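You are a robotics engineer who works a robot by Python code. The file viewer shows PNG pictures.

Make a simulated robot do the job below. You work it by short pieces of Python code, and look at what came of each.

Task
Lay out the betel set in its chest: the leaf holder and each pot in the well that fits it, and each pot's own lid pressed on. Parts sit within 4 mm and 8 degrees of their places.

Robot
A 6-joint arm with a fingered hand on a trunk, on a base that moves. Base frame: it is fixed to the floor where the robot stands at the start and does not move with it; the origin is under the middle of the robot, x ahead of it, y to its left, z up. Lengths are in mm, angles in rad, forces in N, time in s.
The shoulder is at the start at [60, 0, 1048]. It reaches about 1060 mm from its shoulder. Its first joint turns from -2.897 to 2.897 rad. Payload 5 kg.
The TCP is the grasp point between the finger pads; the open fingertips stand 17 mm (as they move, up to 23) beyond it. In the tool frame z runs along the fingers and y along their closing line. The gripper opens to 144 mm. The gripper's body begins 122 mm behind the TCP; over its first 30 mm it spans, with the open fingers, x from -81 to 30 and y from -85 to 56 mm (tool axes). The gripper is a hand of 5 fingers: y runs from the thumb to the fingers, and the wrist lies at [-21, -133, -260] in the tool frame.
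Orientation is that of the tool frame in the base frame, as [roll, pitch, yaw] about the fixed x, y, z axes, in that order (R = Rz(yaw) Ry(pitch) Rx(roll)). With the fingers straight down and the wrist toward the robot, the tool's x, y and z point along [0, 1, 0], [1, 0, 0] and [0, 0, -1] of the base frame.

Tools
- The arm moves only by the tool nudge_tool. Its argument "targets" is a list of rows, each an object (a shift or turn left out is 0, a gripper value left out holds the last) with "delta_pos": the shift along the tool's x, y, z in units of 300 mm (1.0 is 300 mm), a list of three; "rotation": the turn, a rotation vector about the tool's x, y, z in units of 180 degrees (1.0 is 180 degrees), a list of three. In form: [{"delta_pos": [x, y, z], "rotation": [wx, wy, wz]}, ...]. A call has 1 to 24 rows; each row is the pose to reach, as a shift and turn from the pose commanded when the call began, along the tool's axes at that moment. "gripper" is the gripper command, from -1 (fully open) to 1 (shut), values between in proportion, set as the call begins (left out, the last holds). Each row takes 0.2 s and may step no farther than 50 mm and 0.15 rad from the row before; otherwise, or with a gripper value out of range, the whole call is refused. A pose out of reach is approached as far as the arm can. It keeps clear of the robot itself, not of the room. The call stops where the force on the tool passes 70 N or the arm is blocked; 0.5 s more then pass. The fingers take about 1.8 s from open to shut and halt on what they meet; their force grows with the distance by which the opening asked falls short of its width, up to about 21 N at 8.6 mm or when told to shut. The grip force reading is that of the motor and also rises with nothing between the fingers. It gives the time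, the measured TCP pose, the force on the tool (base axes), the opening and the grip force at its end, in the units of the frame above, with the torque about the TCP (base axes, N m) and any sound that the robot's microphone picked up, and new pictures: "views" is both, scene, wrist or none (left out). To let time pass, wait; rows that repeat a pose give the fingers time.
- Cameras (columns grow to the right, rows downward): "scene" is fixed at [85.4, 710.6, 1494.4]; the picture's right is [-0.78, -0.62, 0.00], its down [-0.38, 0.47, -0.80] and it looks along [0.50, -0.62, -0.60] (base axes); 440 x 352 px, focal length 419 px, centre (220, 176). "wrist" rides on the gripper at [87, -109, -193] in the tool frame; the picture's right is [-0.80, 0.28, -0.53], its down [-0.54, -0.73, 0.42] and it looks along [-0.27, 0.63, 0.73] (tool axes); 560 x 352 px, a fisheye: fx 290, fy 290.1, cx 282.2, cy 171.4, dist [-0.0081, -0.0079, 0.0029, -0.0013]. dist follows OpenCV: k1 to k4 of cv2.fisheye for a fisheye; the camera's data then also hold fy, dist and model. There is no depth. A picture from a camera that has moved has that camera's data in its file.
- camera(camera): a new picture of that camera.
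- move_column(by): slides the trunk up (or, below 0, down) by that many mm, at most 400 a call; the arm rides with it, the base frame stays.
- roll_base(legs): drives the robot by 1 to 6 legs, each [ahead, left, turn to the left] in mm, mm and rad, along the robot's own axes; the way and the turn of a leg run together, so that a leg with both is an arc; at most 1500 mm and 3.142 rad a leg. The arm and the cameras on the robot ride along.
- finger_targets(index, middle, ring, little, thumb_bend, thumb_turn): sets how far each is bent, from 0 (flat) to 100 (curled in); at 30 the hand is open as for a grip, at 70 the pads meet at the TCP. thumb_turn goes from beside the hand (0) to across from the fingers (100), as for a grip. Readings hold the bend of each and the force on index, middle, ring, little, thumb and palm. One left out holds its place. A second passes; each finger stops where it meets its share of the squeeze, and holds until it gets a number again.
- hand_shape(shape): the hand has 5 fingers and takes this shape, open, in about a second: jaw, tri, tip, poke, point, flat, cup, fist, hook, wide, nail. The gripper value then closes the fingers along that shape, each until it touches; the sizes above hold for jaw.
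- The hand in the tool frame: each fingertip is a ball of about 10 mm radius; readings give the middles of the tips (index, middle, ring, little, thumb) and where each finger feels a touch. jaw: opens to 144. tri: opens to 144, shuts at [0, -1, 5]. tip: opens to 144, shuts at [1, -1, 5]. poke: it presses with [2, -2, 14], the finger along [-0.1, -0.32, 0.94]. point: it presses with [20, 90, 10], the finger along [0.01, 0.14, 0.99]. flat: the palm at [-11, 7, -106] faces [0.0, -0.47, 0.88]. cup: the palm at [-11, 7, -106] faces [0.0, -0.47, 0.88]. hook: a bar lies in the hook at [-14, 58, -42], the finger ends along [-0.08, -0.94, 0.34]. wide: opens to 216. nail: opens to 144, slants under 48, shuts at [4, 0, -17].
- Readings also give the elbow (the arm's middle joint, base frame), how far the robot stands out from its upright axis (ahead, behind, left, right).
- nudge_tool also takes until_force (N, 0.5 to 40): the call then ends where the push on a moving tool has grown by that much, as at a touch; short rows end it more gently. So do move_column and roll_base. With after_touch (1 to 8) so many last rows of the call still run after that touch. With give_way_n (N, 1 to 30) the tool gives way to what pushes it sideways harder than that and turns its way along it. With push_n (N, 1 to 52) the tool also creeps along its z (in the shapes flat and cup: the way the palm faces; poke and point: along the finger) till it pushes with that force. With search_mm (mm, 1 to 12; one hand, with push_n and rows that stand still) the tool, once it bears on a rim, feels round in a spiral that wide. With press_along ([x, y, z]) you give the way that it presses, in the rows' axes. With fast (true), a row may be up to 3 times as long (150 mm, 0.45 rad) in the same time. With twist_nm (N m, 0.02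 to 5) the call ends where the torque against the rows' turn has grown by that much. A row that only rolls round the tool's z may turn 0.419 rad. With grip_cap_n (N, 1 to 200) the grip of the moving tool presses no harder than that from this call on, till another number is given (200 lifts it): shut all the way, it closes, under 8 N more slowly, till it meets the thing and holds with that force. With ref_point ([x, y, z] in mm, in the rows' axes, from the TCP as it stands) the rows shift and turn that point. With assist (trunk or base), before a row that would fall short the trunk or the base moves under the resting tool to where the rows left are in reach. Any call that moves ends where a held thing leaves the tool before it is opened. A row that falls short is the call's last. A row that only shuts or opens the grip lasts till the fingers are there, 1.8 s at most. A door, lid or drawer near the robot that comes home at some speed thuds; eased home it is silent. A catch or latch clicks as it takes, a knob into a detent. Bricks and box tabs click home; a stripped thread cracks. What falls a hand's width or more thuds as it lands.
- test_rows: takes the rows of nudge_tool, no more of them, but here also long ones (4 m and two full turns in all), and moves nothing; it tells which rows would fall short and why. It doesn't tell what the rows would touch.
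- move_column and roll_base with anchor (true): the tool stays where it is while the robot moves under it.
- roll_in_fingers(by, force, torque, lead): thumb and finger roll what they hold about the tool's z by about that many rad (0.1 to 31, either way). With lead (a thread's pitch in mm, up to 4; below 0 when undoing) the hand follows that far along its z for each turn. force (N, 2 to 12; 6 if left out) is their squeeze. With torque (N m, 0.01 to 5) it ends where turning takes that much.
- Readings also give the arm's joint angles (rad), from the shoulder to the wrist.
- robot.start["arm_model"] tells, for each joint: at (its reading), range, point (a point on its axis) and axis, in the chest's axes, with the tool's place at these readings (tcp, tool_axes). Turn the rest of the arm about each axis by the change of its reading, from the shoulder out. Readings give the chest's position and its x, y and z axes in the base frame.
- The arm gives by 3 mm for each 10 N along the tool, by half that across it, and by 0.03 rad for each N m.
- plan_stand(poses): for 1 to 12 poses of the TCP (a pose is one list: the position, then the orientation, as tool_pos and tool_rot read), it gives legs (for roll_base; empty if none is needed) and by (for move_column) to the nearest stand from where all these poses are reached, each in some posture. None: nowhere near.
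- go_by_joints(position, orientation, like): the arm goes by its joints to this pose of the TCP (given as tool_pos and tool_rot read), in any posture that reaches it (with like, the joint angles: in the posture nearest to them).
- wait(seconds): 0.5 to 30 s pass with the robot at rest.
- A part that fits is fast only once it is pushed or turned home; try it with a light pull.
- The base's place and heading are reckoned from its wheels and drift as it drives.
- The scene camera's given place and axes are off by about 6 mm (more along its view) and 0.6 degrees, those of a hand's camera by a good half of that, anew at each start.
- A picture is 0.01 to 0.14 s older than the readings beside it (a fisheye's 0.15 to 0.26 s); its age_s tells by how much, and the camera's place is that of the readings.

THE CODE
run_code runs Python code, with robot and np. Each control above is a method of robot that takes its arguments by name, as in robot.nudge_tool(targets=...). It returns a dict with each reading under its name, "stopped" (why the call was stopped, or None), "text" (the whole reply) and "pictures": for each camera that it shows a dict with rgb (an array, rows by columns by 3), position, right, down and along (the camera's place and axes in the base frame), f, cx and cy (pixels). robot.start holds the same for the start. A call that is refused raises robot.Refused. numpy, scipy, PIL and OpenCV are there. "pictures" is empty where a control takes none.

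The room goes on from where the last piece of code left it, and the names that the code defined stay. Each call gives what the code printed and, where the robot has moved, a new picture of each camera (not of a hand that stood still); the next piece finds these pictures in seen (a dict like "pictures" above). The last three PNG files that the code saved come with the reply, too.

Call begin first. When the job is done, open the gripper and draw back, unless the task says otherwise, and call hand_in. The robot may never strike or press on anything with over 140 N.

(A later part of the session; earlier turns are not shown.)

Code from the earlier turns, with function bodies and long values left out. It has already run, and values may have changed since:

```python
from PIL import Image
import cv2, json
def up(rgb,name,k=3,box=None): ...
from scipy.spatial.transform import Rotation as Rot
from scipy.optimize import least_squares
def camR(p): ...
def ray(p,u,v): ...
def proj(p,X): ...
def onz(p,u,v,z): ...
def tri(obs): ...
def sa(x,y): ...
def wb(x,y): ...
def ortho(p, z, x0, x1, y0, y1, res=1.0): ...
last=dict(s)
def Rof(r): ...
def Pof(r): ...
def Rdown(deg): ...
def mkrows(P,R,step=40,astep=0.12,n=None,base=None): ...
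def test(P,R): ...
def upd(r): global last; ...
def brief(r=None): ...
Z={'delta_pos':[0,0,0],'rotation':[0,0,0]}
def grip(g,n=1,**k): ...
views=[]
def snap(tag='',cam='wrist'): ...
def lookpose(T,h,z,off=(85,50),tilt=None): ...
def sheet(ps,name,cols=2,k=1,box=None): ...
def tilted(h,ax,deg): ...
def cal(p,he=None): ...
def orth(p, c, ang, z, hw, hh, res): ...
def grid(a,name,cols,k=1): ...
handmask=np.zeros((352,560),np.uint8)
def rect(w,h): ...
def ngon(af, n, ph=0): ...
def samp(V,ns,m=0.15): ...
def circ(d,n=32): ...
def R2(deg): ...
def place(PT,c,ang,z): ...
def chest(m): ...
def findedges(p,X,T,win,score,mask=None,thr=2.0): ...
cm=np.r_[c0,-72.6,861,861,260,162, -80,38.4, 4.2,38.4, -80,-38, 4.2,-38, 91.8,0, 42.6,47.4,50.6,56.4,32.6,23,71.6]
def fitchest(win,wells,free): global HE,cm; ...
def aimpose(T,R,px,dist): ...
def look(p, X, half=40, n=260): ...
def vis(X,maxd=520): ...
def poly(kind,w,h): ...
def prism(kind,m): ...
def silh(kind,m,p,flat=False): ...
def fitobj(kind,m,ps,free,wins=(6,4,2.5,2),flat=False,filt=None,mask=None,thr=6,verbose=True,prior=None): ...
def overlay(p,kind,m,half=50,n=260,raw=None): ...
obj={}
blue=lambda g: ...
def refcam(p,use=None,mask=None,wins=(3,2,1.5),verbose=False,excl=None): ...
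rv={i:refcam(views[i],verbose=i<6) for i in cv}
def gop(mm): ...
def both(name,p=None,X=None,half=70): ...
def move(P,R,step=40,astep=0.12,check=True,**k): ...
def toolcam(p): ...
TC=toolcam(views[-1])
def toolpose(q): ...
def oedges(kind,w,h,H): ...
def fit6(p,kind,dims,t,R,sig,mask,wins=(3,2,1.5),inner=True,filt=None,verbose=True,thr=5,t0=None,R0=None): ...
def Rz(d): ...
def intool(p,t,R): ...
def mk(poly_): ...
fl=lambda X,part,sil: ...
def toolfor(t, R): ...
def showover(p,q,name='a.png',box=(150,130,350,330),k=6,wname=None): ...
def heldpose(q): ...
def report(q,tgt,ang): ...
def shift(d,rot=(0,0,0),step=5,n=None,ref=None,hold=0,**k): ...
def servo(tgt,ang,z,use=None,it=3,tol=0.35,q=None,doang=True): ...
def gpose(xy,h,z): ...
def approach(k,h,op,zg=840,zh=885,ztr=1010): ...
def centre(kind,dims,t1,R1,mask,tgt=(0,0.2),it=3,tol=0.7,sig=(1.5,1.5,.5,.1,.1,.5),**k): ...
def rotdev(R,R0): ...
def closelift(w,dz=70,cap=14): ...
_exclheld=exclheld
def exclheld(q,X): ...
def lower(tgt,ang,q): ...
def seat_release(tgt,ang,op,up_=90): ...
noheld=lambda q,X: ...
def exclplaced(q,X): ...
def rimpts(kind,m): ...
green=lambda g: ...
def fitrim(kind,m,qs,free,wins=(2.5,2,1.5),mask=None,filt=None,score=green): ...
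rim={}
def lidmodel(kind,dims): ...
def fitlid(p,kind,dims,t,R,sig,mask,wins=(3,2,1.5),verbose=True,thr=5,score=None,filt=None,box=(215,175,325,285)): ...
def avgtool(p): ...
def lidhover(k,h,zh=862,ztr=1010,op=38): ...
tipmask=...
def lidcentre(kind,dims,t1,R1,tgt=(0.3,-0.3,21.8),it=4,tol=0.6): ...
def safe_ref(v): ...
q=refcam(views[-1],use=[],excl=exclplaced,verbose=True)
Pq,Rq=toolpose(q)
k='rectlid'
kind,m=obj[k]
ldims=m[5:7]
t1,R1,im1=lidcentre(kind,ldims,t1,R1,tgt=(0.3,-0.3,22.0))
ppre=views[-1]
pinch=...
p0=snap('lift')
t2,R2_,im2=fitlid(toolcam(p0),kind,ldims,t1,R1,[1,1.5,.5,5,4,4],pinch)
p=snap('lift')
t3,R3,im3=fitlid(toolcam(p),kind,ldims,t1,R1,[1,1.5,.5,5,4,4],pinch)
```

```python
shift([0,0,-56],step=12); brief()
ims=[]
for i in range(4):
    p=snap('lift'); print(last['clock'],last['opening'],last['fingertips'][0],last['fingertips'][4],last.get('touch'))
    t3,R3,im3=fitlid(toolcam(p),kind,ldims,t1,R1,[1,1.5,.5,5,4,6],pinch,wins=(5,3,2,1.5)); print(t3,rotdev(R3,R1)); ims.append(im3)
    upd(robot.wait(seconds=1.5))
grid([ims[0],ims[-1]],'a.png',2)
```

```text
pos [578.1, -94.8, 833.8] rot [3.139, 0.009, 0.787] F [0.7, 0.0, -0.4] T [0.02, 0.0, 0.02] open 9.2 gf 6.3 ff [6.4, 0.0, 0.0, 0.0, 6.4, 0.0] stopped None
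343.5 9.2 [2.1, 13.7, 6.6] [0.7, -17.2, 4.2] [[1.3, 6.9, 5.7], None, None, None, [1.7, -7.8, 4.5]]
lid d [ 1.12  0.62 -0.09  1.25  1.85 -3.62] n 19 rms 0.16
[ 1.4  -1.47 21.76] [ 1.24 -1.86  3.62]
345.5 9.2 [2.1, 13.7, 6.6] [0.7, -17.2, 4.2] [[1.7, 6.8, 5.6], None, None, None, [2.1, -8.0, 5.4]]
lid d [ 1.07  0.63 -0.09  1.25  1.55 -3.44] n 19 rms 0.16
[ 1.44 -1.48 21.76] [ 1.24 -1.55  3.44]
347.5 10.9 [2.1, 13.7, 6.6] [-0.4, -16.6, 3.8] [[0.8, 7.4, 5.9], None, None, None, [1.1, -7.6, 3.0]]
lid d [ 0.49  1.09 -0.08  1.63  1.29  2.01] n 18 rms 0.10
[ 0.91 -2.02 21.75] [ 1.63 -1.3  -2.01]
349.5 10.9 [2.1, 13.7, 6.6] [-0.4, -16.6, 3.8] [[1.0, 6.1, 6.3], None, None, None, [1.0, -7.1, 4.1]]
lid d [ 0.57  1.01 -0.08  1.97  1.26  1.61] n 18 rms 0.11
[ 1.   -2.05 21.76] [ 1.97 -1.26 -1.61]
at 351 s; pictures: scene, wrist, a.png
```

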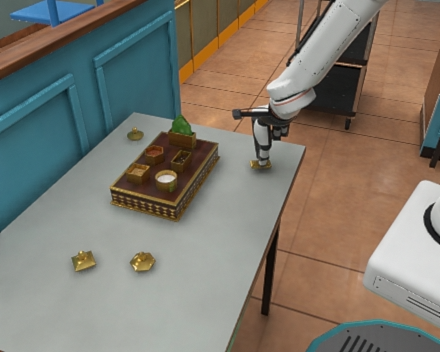

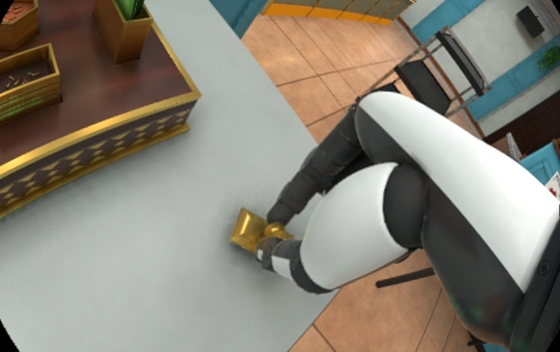

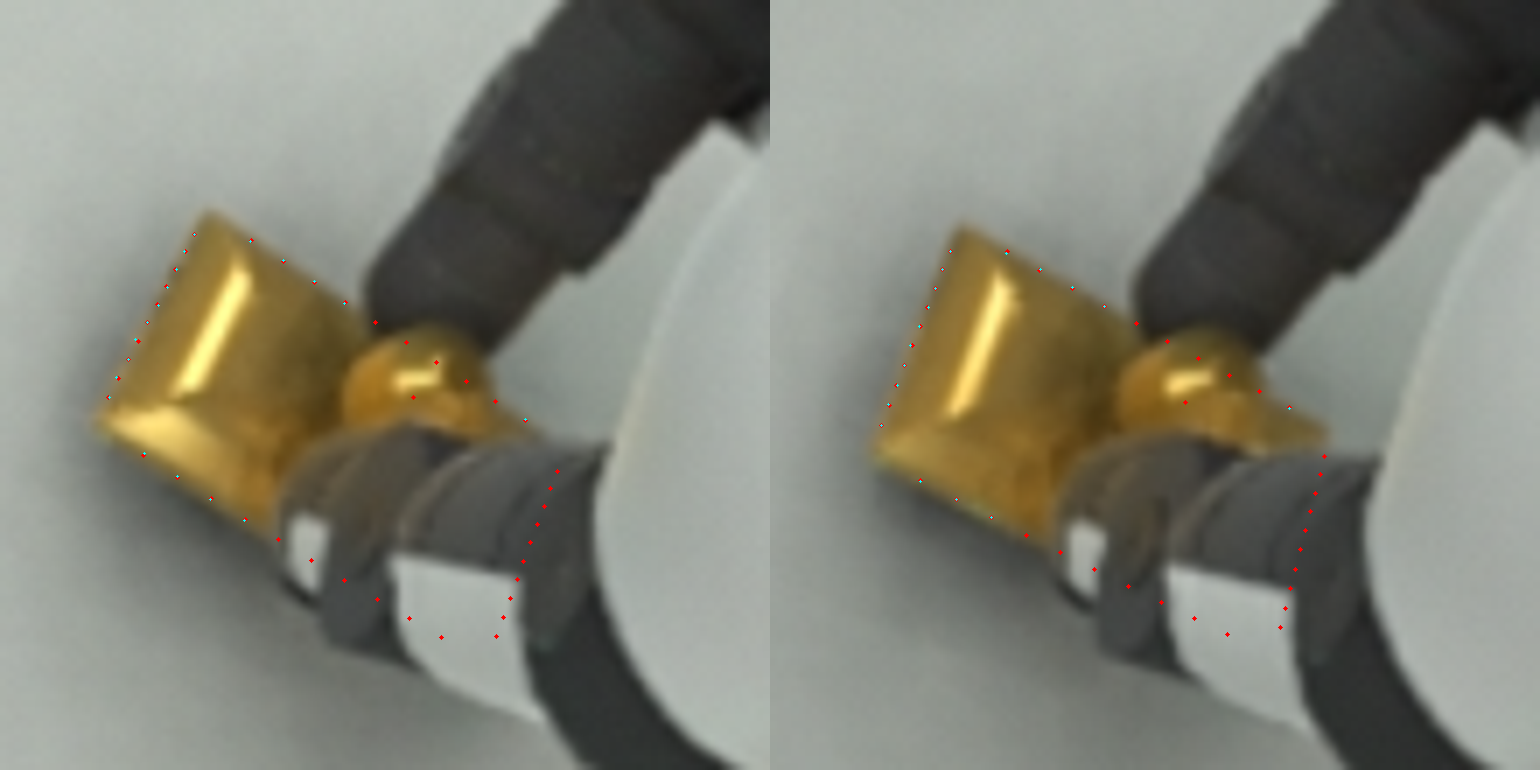

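```python
shift([0,0,-3]); grip(gop(10),3,grip_cap_n=200); brief()
ims=[]
def watch(n,dt=1.0,R0=None):
    global t3,R3,im3
    for i in range(n):
        p=snap('lift'); 
        t3,R3,im3=fitlid(toolcam(p),kind,ldims,t1,R1,[1,1.5,.5,5,4,6 if kind!='round' else .01],pinch,wins=(5,3,2,1.5),verbose=False)
        print(last['clock'],last['opening'],last['finger forces'][0],last['fingertips'][0],last['fingertips'][4],t3,rotdev(R3,R1))
        if dt: upd(robot.wait(seconds=dt))
watch(8)
```

```text
pos [578.6, -96.0, 831.6] rot [3.138, 0.005, 0.787] F [-0.2, 0.4, -0.7] T [0.0, 0.03, -0.02] open 12.1 gf 4.8 ff [1.9, 0.0, 0.0, 0.1, 1.8, 0.0] stopped None
353.2 10.4 3.5 [1.6, 13.5, 5.7] [1.2, -17.6, 4.0] [ 1.36 -2.04 21.77] [ 1.57 -0.7   4.96]
354.7 11.6 2.2 [0.6, 14.5, 5.5] [-0.3, -18.9, 4.4] [ 0.87 -1.98 21.73] [ 1.62 -0.16  3.94]
356.2 9.6 2.4 [0.6, 14.5, 5.5] [-0.3, -18.9, 4.4] [ 0.9  -2.48 21.72] [ 3.52 -0.45  3.21]
357.7 9.8 3.1 [0.9, 13.9, 5.7] [-0.3, -18.9, 4.4] [ 0.88 -1.94 21.76] [ 0.24 -1.38  4.84]
359.2 12.2 3.5 [1.5, 14.0, 6.0] [-0.3, -18.9, 4.4] [ 1.05 -2.18 21.75] [ 2.51 -0.91  4.8 ]
360.7 9.9 3.3 [2.5, 14.6, 5.9] [-0.3, -18.9, 4.4] [ 1.15 -1.78 21.74] [ 2.22 -0.48  5.42]
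362.2 11.1 2.0 [1.2, 15.0, 5.7] [-0.3, -18.9, 4.4] [ 0.95 -2.39 21.74] [ 2.52 -0.77  5.66]
363.7 9.7 2.9 [1.8, 14.8, 6.2] [-0.3, -18.9, 4.4] [ 1.16 -2.34 21.75] [ 2.52 -0.4   5.54]
at 365 s; pictures: scene, wrist
```

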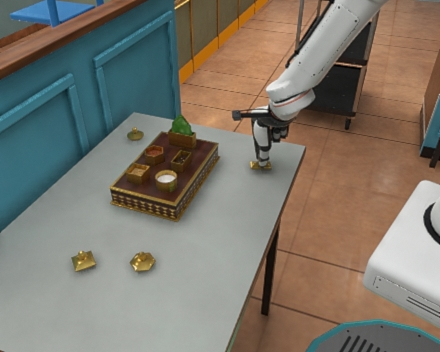

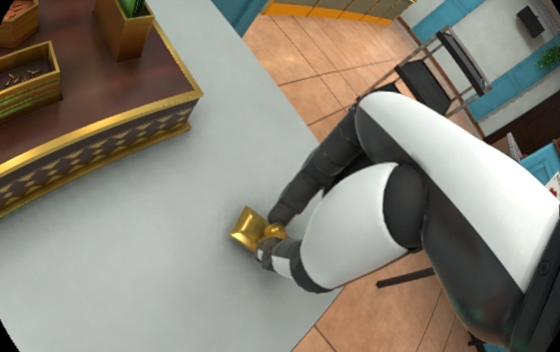

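```python
grip(1,4,grip_cap_n=12); brief()
watch(8)
```

```text
pos [578.6, -96.0, 831.6] rot [3.138, 0.005, 0.787] F [-0.3, -1.7, -0.5] T [0.0, 0.02, 0.0] open 9.2 gf 11.6 ff [11.1, 0.0, 0.0, 0.0, 10.9, 0.0] stopped None
366.2 9.2 11.0 [0.6, 13.9, 5.3] [0.2, -17.1, 3.5] [ 1.05 -2.57 21.72] [ 3.76 -0.49  5.18]
367.8 9.2 10.9 [0.6, 13.9, 5.3] [0.2, -17.1, 3.5] [ 1.03 -2.52 21.72] [ 3.82 -0.76  5.14]
369.3 9.2 11.0 [0.6, 13.9, 5.3] [0.2, -17.1, 3.5] [ 1.02 -2.68 21.72] [ 4.07 -0.58  5.62]
370.8 9.2 10.9 [0.6, 13.9, 5.3] [0.2, -17.1, 3.5] [ 1.01 -2.5  21.73] [ 3.72 -0.89  5.21]
372.3 7.9 11.3 [0.6, 13.9, 5.3] [1.0, -17.3, 3.3] [ 1.11 -2.24 21.75] [ 2.93 -2.25  7.09]
373.8 8.5 11.7 [0.6, 13.9, 5.3] [-0.3, -17.8, 3.9] [ 1.15 -2.42 21.73] [ 3.96 -1.39  6.51]
375.3 8.5 11.7 [0.6, 13.9, 5.3] [-0.3, -17.8, 3.9] [ 1.1  -2.33 21.73] [ 3.9  -1.65  6.23]
376.8 8.5 11.7 [0.6, 13.9, 5.3] [-0.3, -17.8, 3.9] [ 1.01 -2.22 21.72] [ 3.76 -2.62  6.4 ]
at 378 s; pictures: scene, wrist
```

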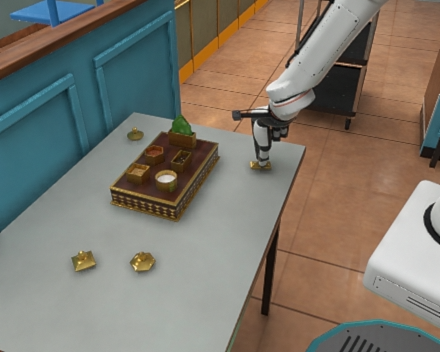

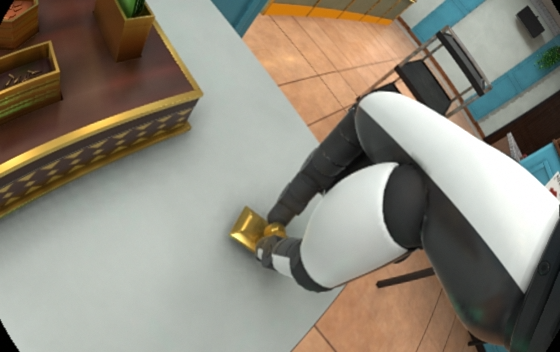

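```python
hand_t,hand_R=t3,R3; held=(kind,(ldims[0],ldims[1],10)); extra=0
RZ=879.0; LA=rim['rect'][2]+180
shift([0,0,120],step=15)
move(*toolfor([*rim['rect'][:2],955],Rz(LA)),step=25,astep=.08)
watch(1,0)
hand_t,hand_R=t3,R3
move(*toolfor([*rim['rect'][:2],905],Rz(LA)),step=12)
p=snap('over'); brief(); print(last['fingertips'])
t4,R4,im4=fitlid(toolcam(p),kind,ldims,t3,R3,[.5,.7,.2,2,2,4],pinch,score=green); print(t4,rotdev(R4,R1))
grid([im3,im4],'a.png',2)
```

```text
383.9 8.5 11.5 [0.6, 13.9, 5.3] [-0.3, -17.8, 3.9] [ 0.49 -4.38 21.42] [10.95 -3.32  8.29]
pos [704.8, 85.7, 926.9] rot [2.944, -0.042, 2.02] F [0.1, -0.3, -0.8] T [0.01, -0.01, 0.01] open 8.5 gf 11.7 ff [11.4, 0.0, 0.0, 0.1, 11.6, 0.0] stopped None
[[0.6, 13.9, 5.3], [-11.8, -2.5, -83.0], [-35.3, -6.1, -93.5], [-53.0, -7.5, -100.1], [-0.3, -17.8, 3.9]]
lid d [ 0.03  0.7  -0.02 -1.98 -0.3   0.94] n 15 rms 0.17
[ 0.64 -4.48 21.42] [ 8.98 -3.06  7.32]
at 386 s; pictures: scene, wrist, a.png
```

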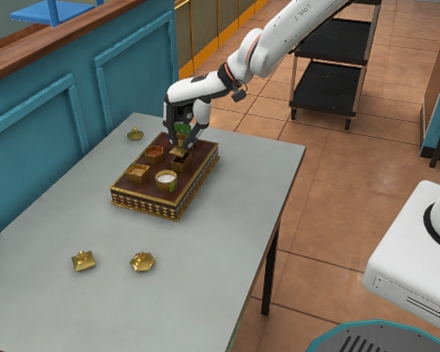

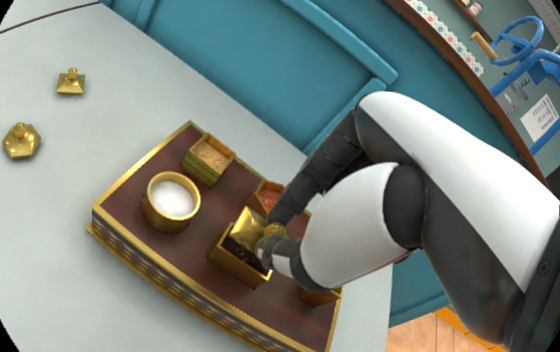

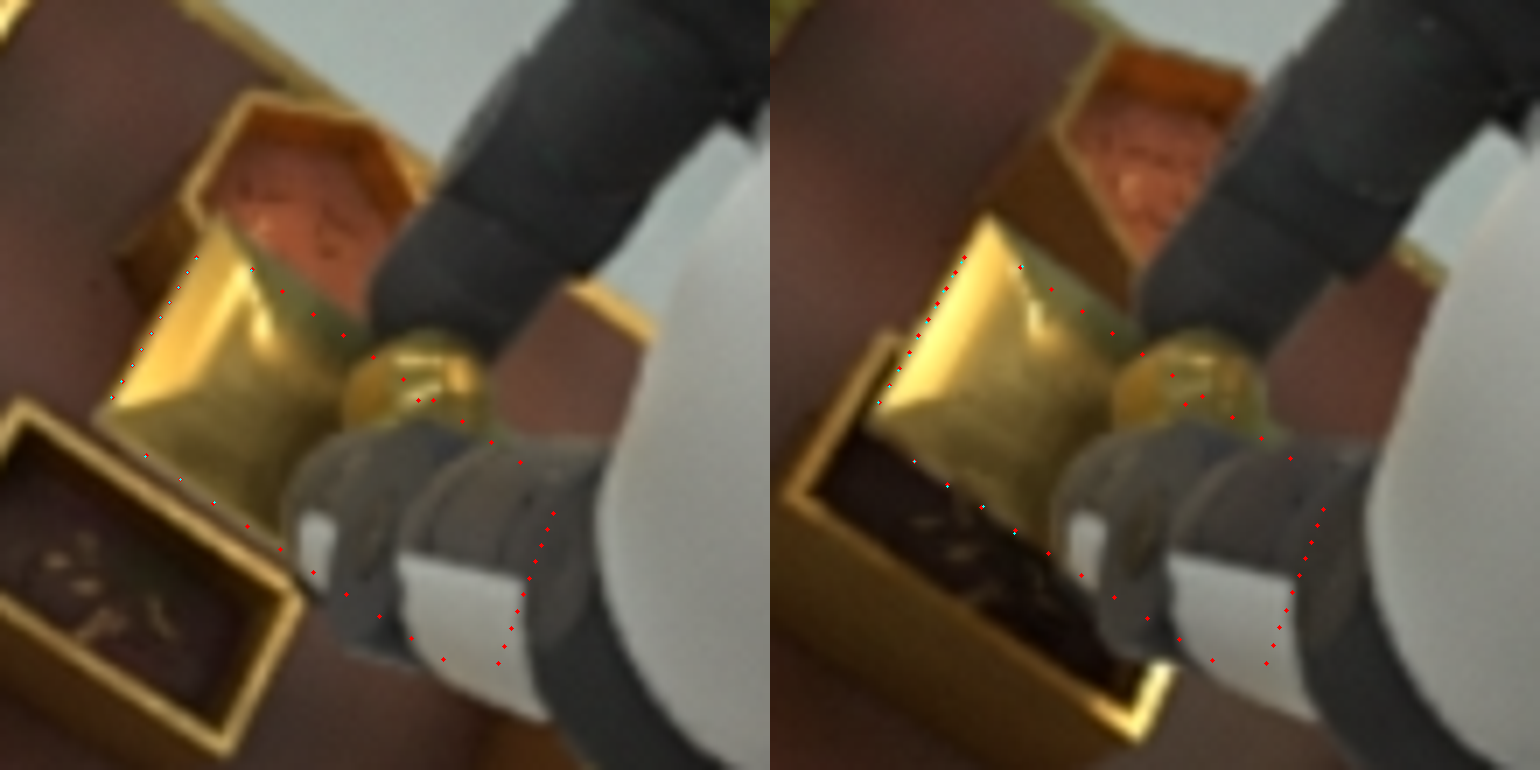

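```python
mag=lambda g:np.linalg.norm(g,axis=2)
tA,RA_,imA=fitlid(toolcam(views[-3]),kind,ldims,t1,R1,[1,1.5,.5,5,4,6],pinch,wins=(5,3,2,1.5)); print(tA,rotdev(RA_,R1))
tB,RB,imB=fitlid(toolcam(views[-1]),kind,ldims,tA,RA_,[.4,.6,.2,1.5,1.5,3],pinch,score=mag,wins=(1.5,1.25),thr=4); print(tB,rotdev(RB,R1))
grid([imA,imB],'a.png',2)
```

```text
lid d [ 0.9   0.6  -0.09  3.78  2.6  -6.4 ] n 19 rms 0.20
[ 1.01 -2.22 21.72] [ 3.76 -2.62  6.4 ]
lid d [-0.56  1.2  -0.   -3.02 -0.17  0.56] n 17 rms 0.24
[ 0.54 -2.58 21.65] [ 0.76 -2.58  5.77]
at 386 s; pictures: a.png
```

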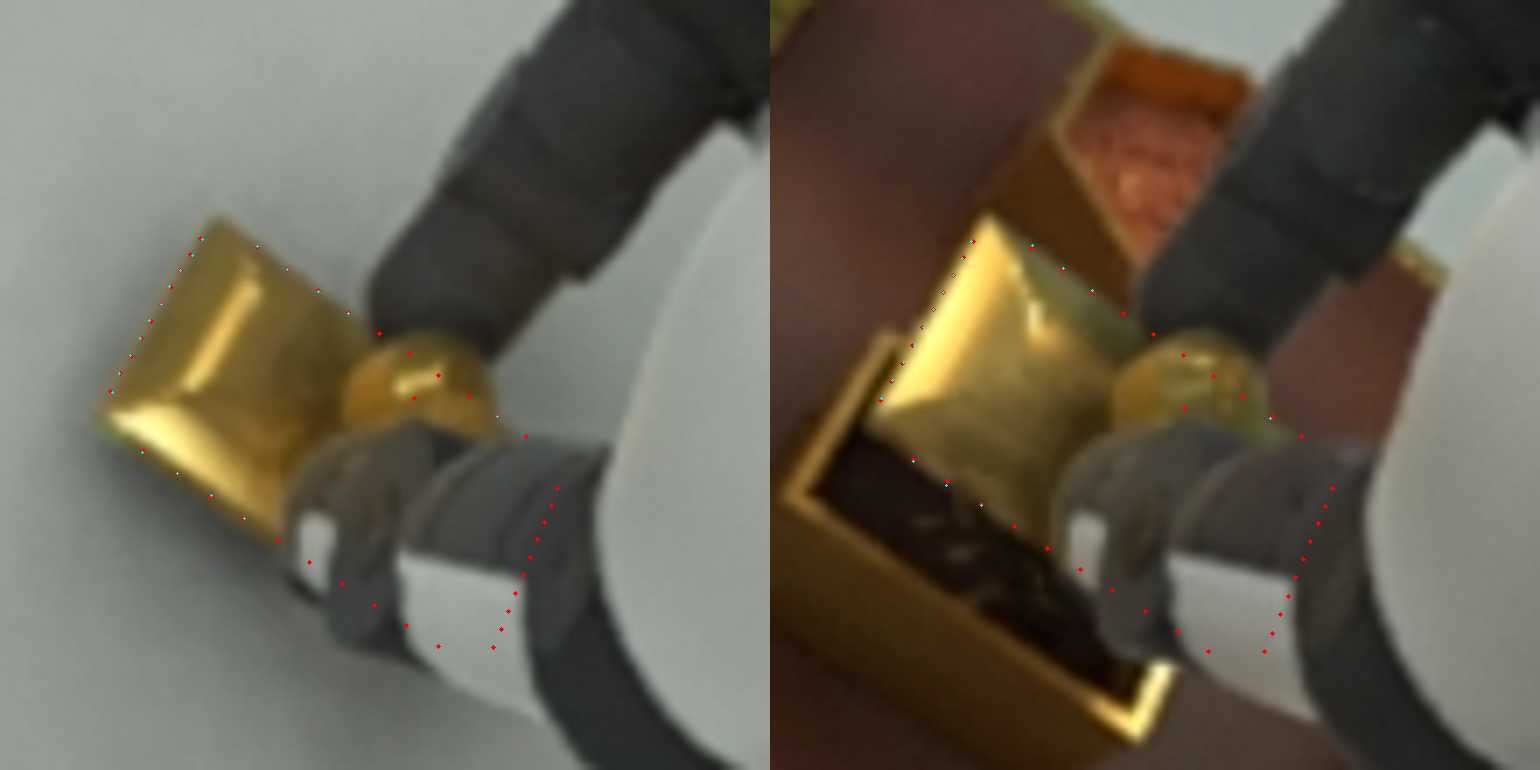

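```python
hand_t=np.array([0.9,-2.35,21.7]); hand_R=Rot.from_rotvec(np.radians([3.3,-2.3,6.2])).as_matrix()@R1
def showlid(p,q,k_,name='a.png',box=(205,175,325,295),k=9):
    im=np.array(Image.fromarray(p['rgb'][box[1]:box[3],box[0]:box[2]]).resize(((box[2]-box[0])*k,(box[3]-box[1])*k),Image.BICUBIC))
    for a in proj(q,rimpts(k_,rim[k_])[0]): cv2.circle(im,tuple(int(b) for b in (a-box[:2]+.5)*k),2,(0,255,0),-1)
    for a in proj(TC,lidmodel(kind,ldims)[0]@hand_R.T+hand_t): cv2.circle(im,tuple(int(b) for b in (a-box[:2]+.5)*k),2,(255,0,0),-1)
    Image.fromarray(im).save(name)
move(*toolfor([*rim['rect'][:2],893],Rz(LA)),step=6,astep=.05,until_force=3)
p,q=servo(rim['rect'],LA,886.5,use=[],it=3,tol=.45); showlid(p,q,'rect'); print(last['fingertips'])
```

```text
refcam [-2.22  0.02 -0.63  0.01  0.19  0.86] n 68 rms 0.11
held bottom [704.72  87.83 892.49] err [0.5  0.01] rot err [-0.01 -0.1   0.14] tool by chest [706.32  86.67 914.25]
refcam [-0.08  0.82 -0.03  0.31 -0.65  1.2 ] n 67 rms 0.12
held bottom [704.8   87.83 886.95] err [0.58 0.01] rot err [ 0.02 -0.08  0.14] tool by chest [706.41  86.65 908.71]
refcam [-1.49 -3.54  0.25 -3.27 -0.28  8.08] n 66 rms 0.11
held bottom [706.7   90.61 879.36] err [2.47 2.8 ] rot err [0.1  0.17 0.21] tool by chest [708.4   89.41 901.1 ]
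refcam [-1.34  0.8  -1.99  0.34  0.72  0.09] n 67 rms 0.10
held bottom [702.51  84.89 893.17] err [-1.71 -2.93] rot err [ 0.01 -0.07  0.11] tool by chest [704.12  83.71 914.92]
[[0.6, 13.9, 5.3], [-11.8, -2.5, -83.0], [-35.3, -6.1, -93.5], [-53.0, -7.5, -100.1], [-0.3, -17.8, 3.9]]
at 391 s; pictures: scene, wrist, a.png
```

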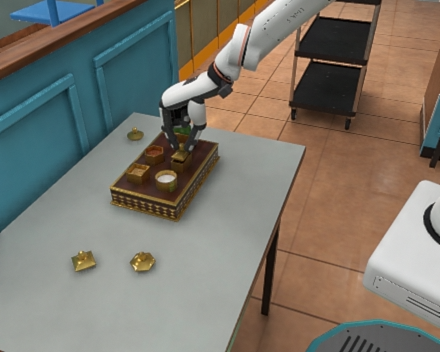

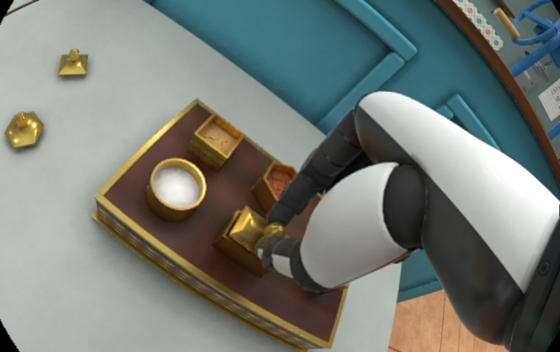

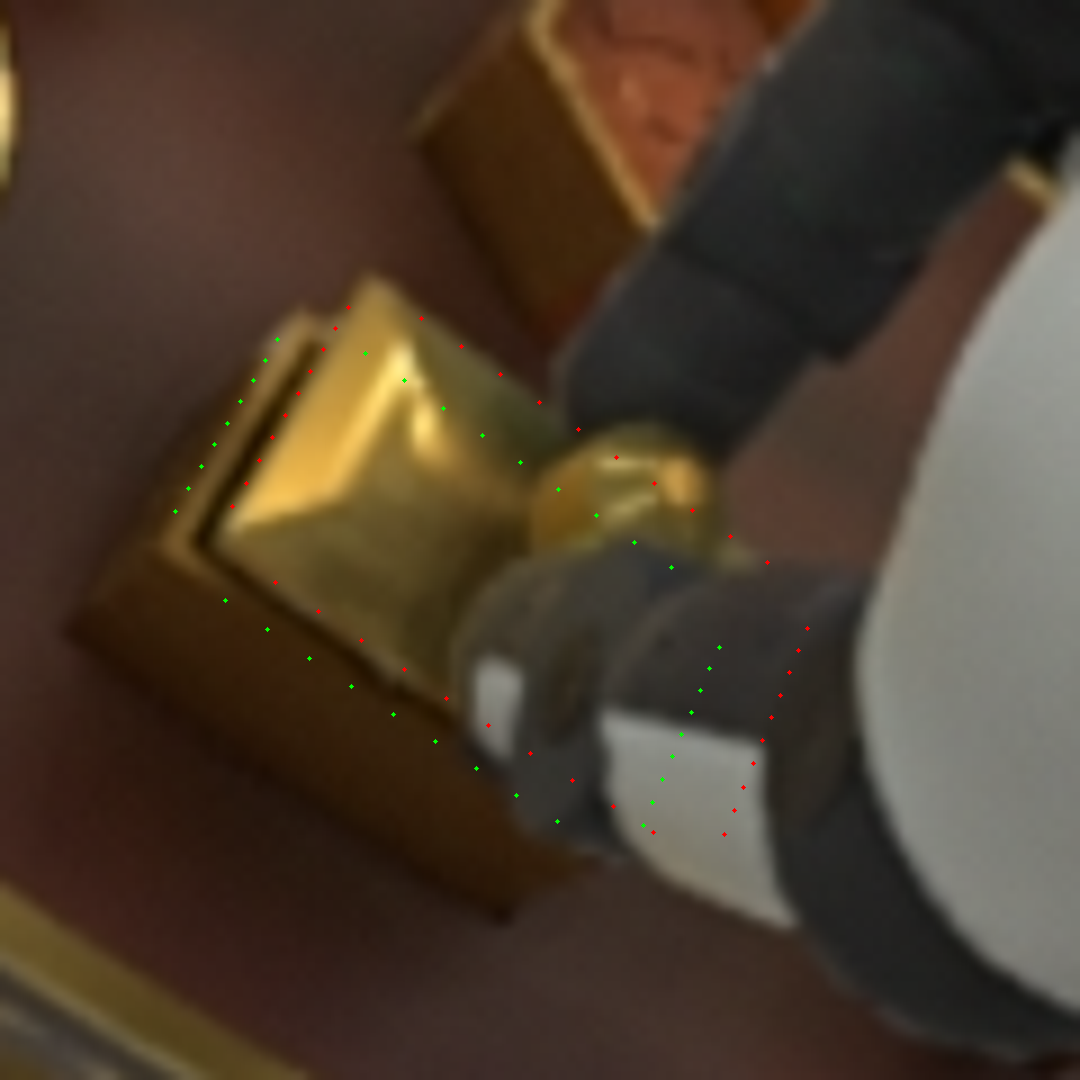

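```python
openrims=['sq','hex','round']
def camfrom(P,R,p):
    q=dict(p); q['position']=P+R@TC['position']; q['right'],q['down'],q['along']=(R@camR(TC).T).T; return q
def refcam(p,use=None,mask=None,wins=(2.5,2,1.5),verbose=False,excl=None):
    X,T,L=chest(cm); X,T=X[L==0],T[L==0]; nX=len(X)
    for k_ in openrims:
        a,b=rimpts(k_,rim[k_]); X=np.vstack([X,a]); T=np.vstack([T,b])
    sg=np.r_[-np.ones(nX),np.ones(len(X)-nX)]; score=lambda g:g[...,1]*sg[:,None]
    qa=camfrom(*avgtool(p),p); best=None; u=np.array([.001,.001,.001,1,1,1])
    ex=np.zeros(len(X),bool)
    if excl is not None: ex[:nX]=excl(qa,X[:nX]); ex[nX:]=_exclheld(qa,X[nX:]) if excl is exclheld else False
    for x0 in ([0,0,0],[1.2,0,0],[-1.2,0,0],[0,1.2,0],[0,-1.2,0]):
        x=np.r_[0,0,0,x0].astype(float)
        for win in wins:
            ok,e,n,b=findedges(cal(qa,x*u),X,T,win,score,mask=mask,thr=8); ok&=~ex
            def res(y): return np.r_[((proj(cal(qa,y*u),X[ok])-e[ok])*n[ok]).sum(1),y*[.25,.25,.25,.7,.7,.7]]
            r=least_squares(res,x,loss='soft_l1',f_scale=.3); x=r.x
        sc=(np.abs(r.fun[:-6])<.45).sum()-(x[3:]**2).sum()
        if best is None or sc>best[0]: best=(sc,x,ok.sum(),np.sqrt(np.mean(r.fun[:-6]**2)))
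    if verbose: print('refcam',best[1],'n',best[2],'rms %.2f'%best[3])
    assert np.linalg.norm(best[1][3:])<4.5
    return cal(qa,best[1]*u)
for v in views[-4:]: report(refcam(v,excl=exclheld,verbose=True),rim['rect'],LA)
p,q=servo(rim['rect'],LA,886.5,it=3,tol=.45); showlid(p,q,'rect'); print(last['fingertips'])
```

```text
refcam [-0.9   0.38 -1.96  0.04  0.73  0.37] n 141 rms 0.15
held bottom [704.7   87.86 892.36] err [0.47 0.05] rot err [-0.01 -0.15  0.14] tool by chest [706.28  86.7  914.12]
refcam [ 0.67  0.68 -1.15 -0.16 -0.31  1.05] n 140 rms 0.16
held bottom [704.82  87.96 886.57] err [0.59 0.15] rot err [ 0.04 -0.15  0.14] tool by chest [706.4   86.78 908.33]
refcam [ 0.61  0.67 -1.14 -0.13 -0.34  1.03] n 140 rms 0.16
held bottom [704.82  87.96 886.57] err [0.6  0.14] rot err [ 0.04 -0.15  0.14] tool by chest [706.41  86.78 908.32]
refcam [-0.49  1.06 -2.62  0.26  1.25  0.24] n 141 rms 0.15
held bottom [702.44  84.88 893.16] err [-1.79 -2.94] rot err [-0.01 -0.15  0.11] tool by chest [704.02  83.71 914.91]
refcam [-0.5   0.98 -3.02  0.3   1.22  0.23] n 142 rms 0.15
held bottom [702.46  84.85 893.1 ] err [-1.76 -2.96] rot err [-0.03 -0.14  0.14] tool by chest [704.05  83.7  914.86]
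refcam [ 1.05  0.92 -2.34  0.18 -0.07 -0.23] n 140 rms 0.17
held bottom [703.24  87.27 886.33] err [-0.98 -0.55] rot err [ 0.05 -0.23  0.13] tool by chest [704.8   86.08 908.09]
refcam [ 0.11  2.03  0.05  0.25 -0.13  0.18] n 140 rms 0.17
held bottom [704.17  87.75 886.33] err [-0.06 -0.07] rot err [ 0.01 -0.24  0.14] tool by chest [705.72  86.58 908.08]
[[0.6, 13.9, 5.3], [-11.8, -2.5, -83.0], [-35.3, -6.1, -93.5], [-53.0, -7.5, -100.1], [-0.3, -17.8, 3.9]]
at 394 s; pictures: scene, wrist, a.png
```

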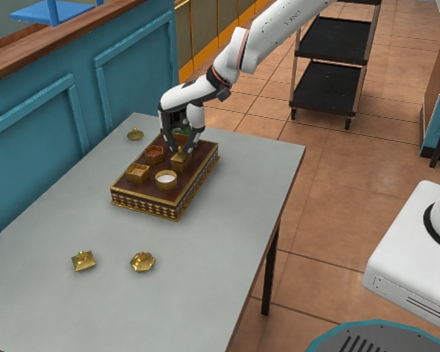

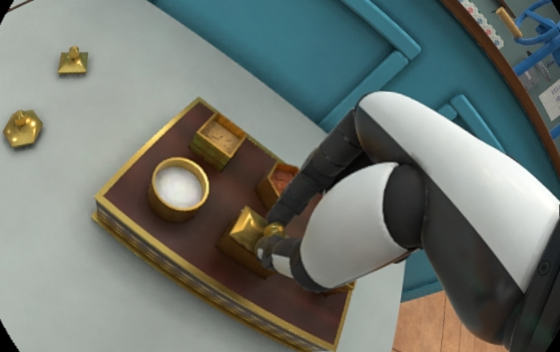

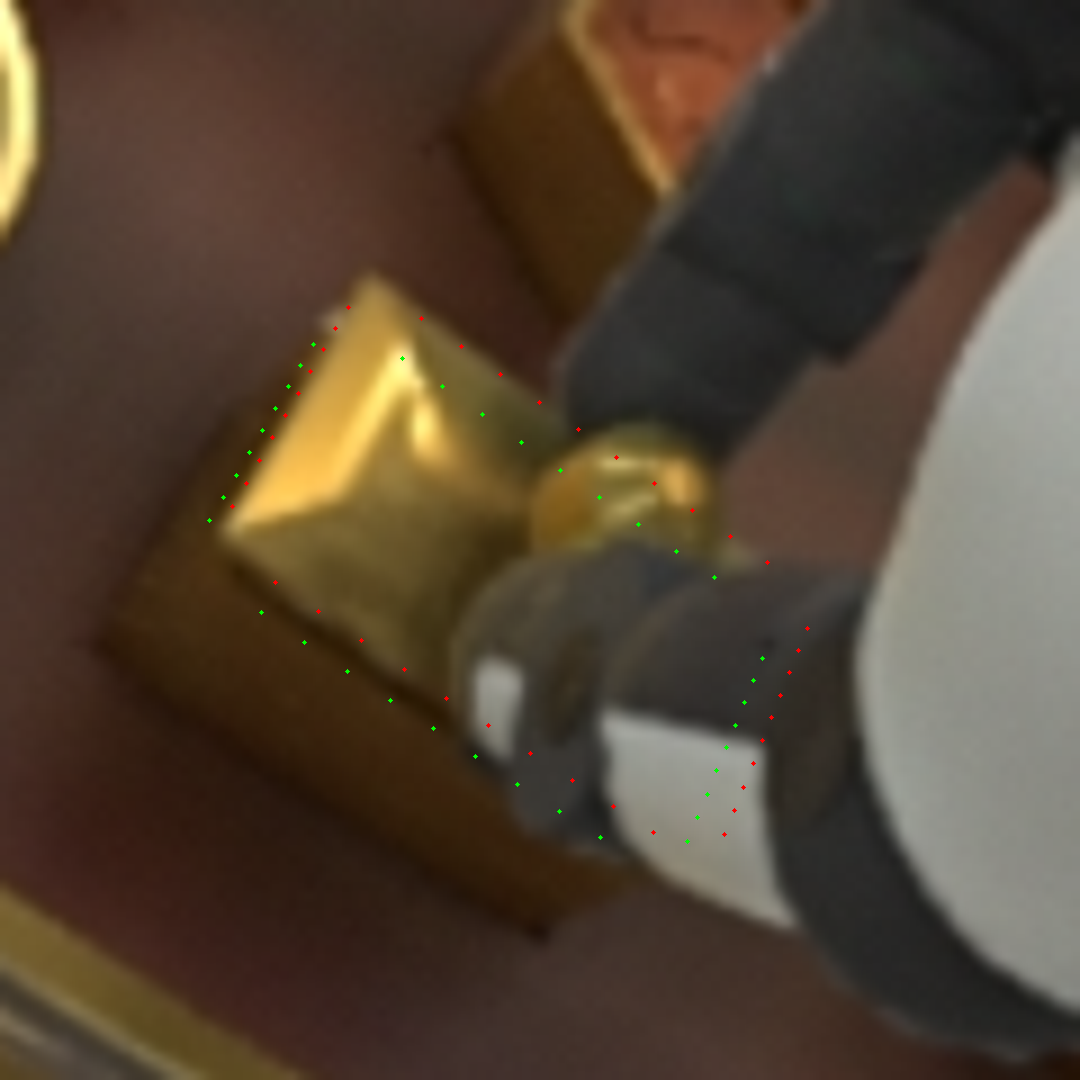

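```python
def extra_text(r=None):
    r=r or last
    skip=('clock','tool_pos','tool_rot','contact_force','ft_torque','opening','grip_force','shape','bend','finger forces','fingertips','joint','elbow','trunk travel','robot x','stands out','chest ','touch')
    o=[l for l in r['text'].split('\n') if not l.startswith(skip)]
    if o: print('  >>',o)
def look_lid(k_,ang):
    p=snap('in'); print('meanF',last['mean force'],last['fingertips'][0],last['fingertips'][4]); q=refcam(p,excl=exclheld); report(q,rim[k_],ang); showlid(p,q,k_); return p,q
r=shift([0,0,-10],step=0.8,until_force=3); brief(); extra_text()
p,q=look_lid('rect',LA)
```

```text
STOP stopped in row 10: the force on the tool changed by as much as was asked; the commanded pose now lies on the row's line, as far along as the tool got
pos [705.2, 88.3, 904.4] rot [3.079, -0.038, 1.984] F [0.1, 0.2, 1.2] T [-0.03, 0.04, 0.01] open 8.7 gf 12.2 ff [11.9, 0.1, 0.0, 0.1, 12.1, 0.0] stopped stopped in row 10: the force on the tool changed by as much as was asked; the commanded pose now lies on the row's line, as far along as the tool got
  >> ["stopped in row 10: the force on the tool changed by as much as was asked; the commanded pose now lies on the row's line, as far along as the tool got"]
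meanF [-0.24, -0.32, 1.12] [0.6, 13.9, 5.3] [0.2, -15.8, 3.9]
held bottom [704.69  88.1  882.03] err [0.46 0.28] rot err [-0.06 -0.22  0.14] tool by chest [706.25  86.95 903.79]
at 397 s; pictures: scene, wrist, a.png
```

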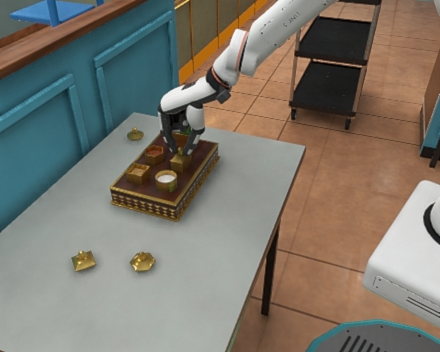

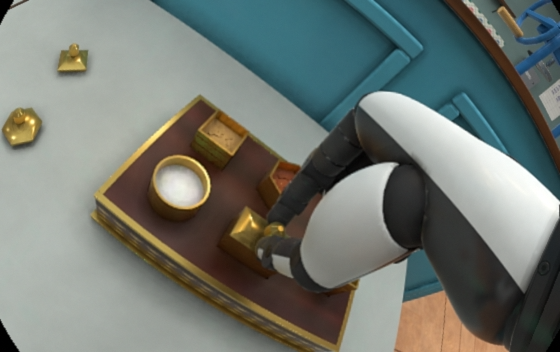

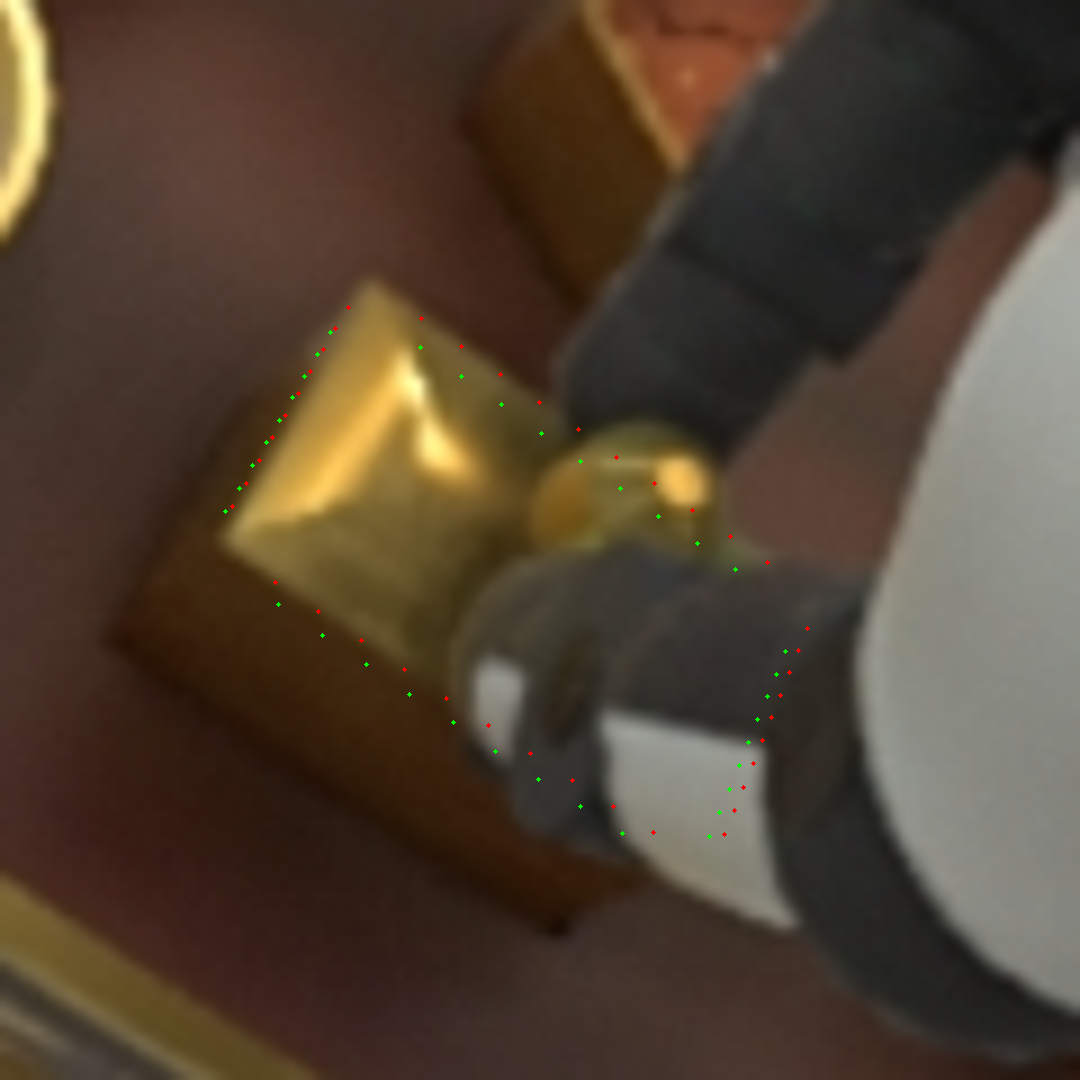

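```python
def press(n,rows=8,**k):
    dn=list(map(float,Rof(last).T@[0,0,-1.]))
    r=upd(robot.nudge_tool(targets=[Z]*rows,push_n=n,press_along=dn,**k)); brief(); extra_text(); return r
press(8)
p,q=look_lid('rect',LA)
```

```text
pos [706.4, 86.5, 903.5] rot [3.075, -0.037, 1.982] F [-1.9, 0.4, 8.6] T [-0.01, -0.03, 0.01] open 9.1 gf 11.8 ff [12.4, 0.1, 0.0, 0.0, 13.5, 0.0] stopped None
  >> ['mean force: [-0.75, 0.3, 6.33]']
meanF [-1.0, -0.04, 7.8] [0.6, 13.9, 5.3] [0.2, -15.8, 3.9]
held bottom [705.07  88.02 881.14] err [0.84 0.2 ] rot err [ 0.06 -0.34  0.1 ] tool by chest [706.58  86.83 902.9 ]
at 399 s; pictures: scene, wrist, a.png
```

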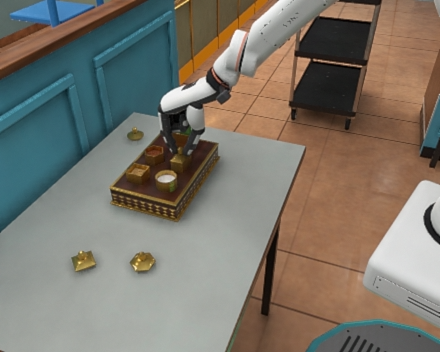

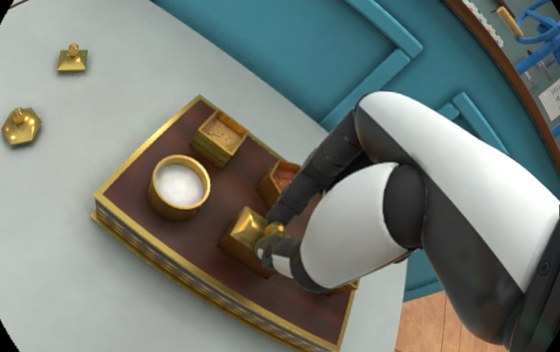

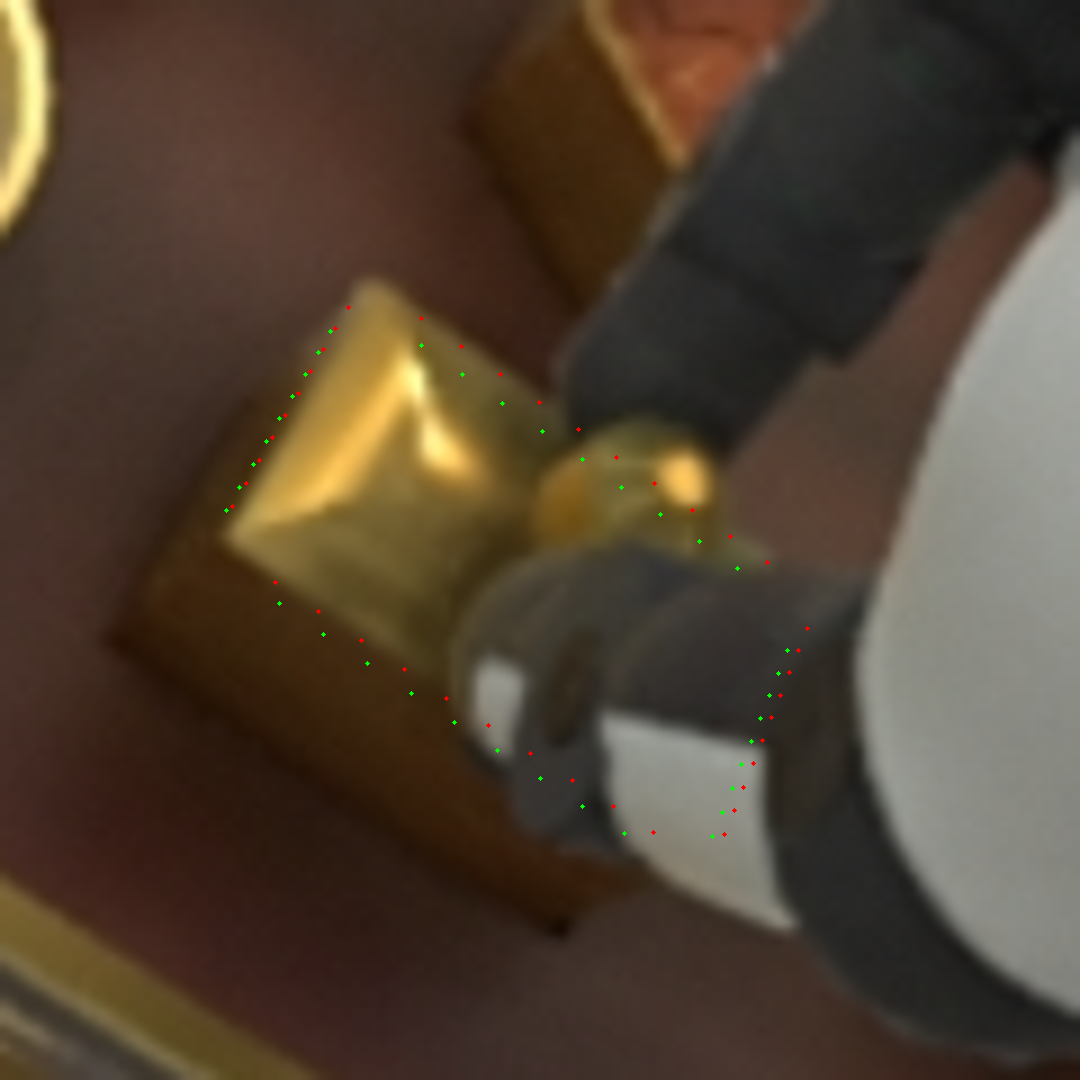

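```python
press(15,rows=10)
p,q=look_lid('rect',LA); extra_text(); print(last.get('touch'))
```

```text
pos [705.6, 86.9, 902.3] rot [3.07, -0.04, 1.983] F [-1.3, 0.0, 12.9] T [-0.01, -0.02, -0.03] open 9.2 gf 12.1 ff [13.9, 0.0, 0.0, 0.1, 14.4, 0.0] stopped None
  >> ['mean force: [-1.33, 0.15, 13.21]', 'heard: snap']
meanF [-0.95, 0.27, 13.72] [0.7, 13.8, 5.8] [0.2, -15.8, 3.9]
held bottom [705.12  88.16 880.33] err [0.89 0.35] rot err [ 0.15 -0.56  0.08] tool by chest [706.55  86.94 902.09]
  >> ['mean force: [-0.95, 0.27, 13.72]']
[[0.9, 7.0, 5.4], None, None, None, [0.6, -7.7, 3.8]]
at 402 s; pictures: scene, wrist, a.png
```

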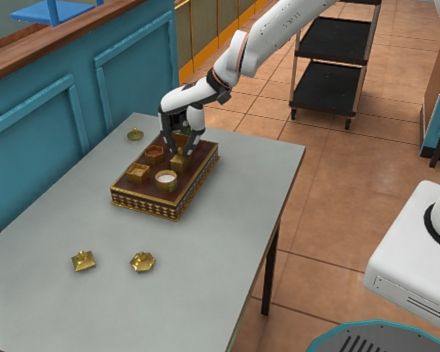

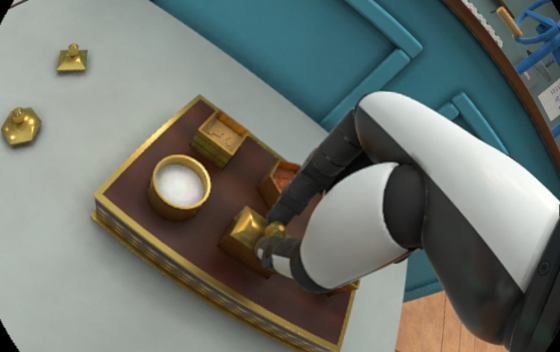

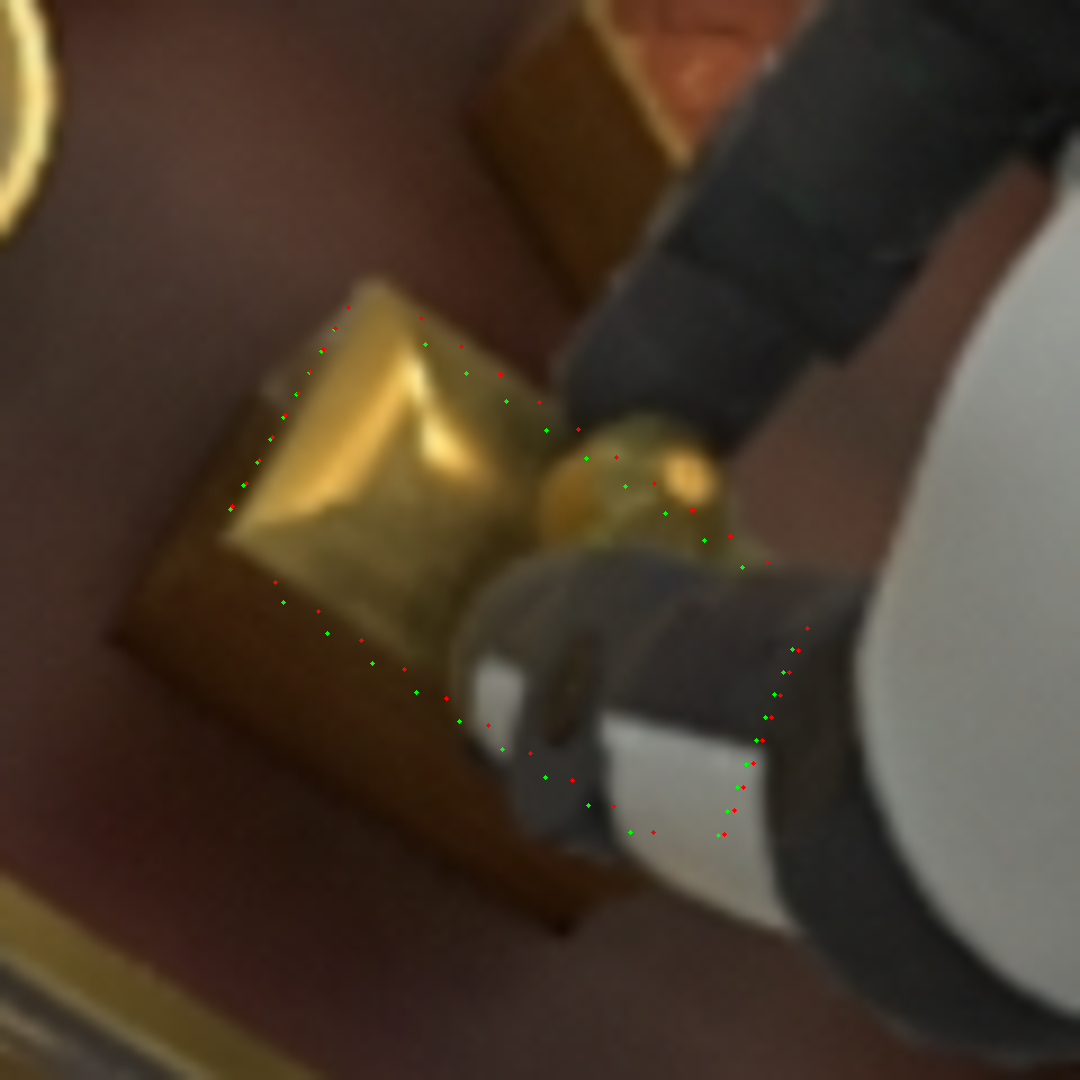

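```python
shift([0,0,5],step=1); upd(robot.wait(seconds=1)); print(last['tool_pos'],last['mean force']); extra_text()
shift([0,0,2.5],step=.8); upd(robot.wait(seconds=2)); print(last['tool_pos'],last['mean force']); extra_text()
p,q=look_lid('rect',LA)
```

```text
[705.8, 86.8, 902.8] [-1.35, -0.93, 6.88]
  >> ['mean force: [-1.35, -0.93, 6.88]']
[706.2, 86.7, 903.3] [-0.58, -0.7, 4.64]
  >> ['mean force: [-0.58, -0.7, 4.64]']
meanF [1.23, -0.72, 3.95] [1.9, 13.4, 5.8] [0.5, -17.1, 4.3]
held bottom [704.81  88.2  881.71] err [0.59 0.38] rot err [ 0.05 -0.36  0.06] tool by chest [706.31  87.01 903.48]
at 408 s; pictures: scene, wrist, a.png
```

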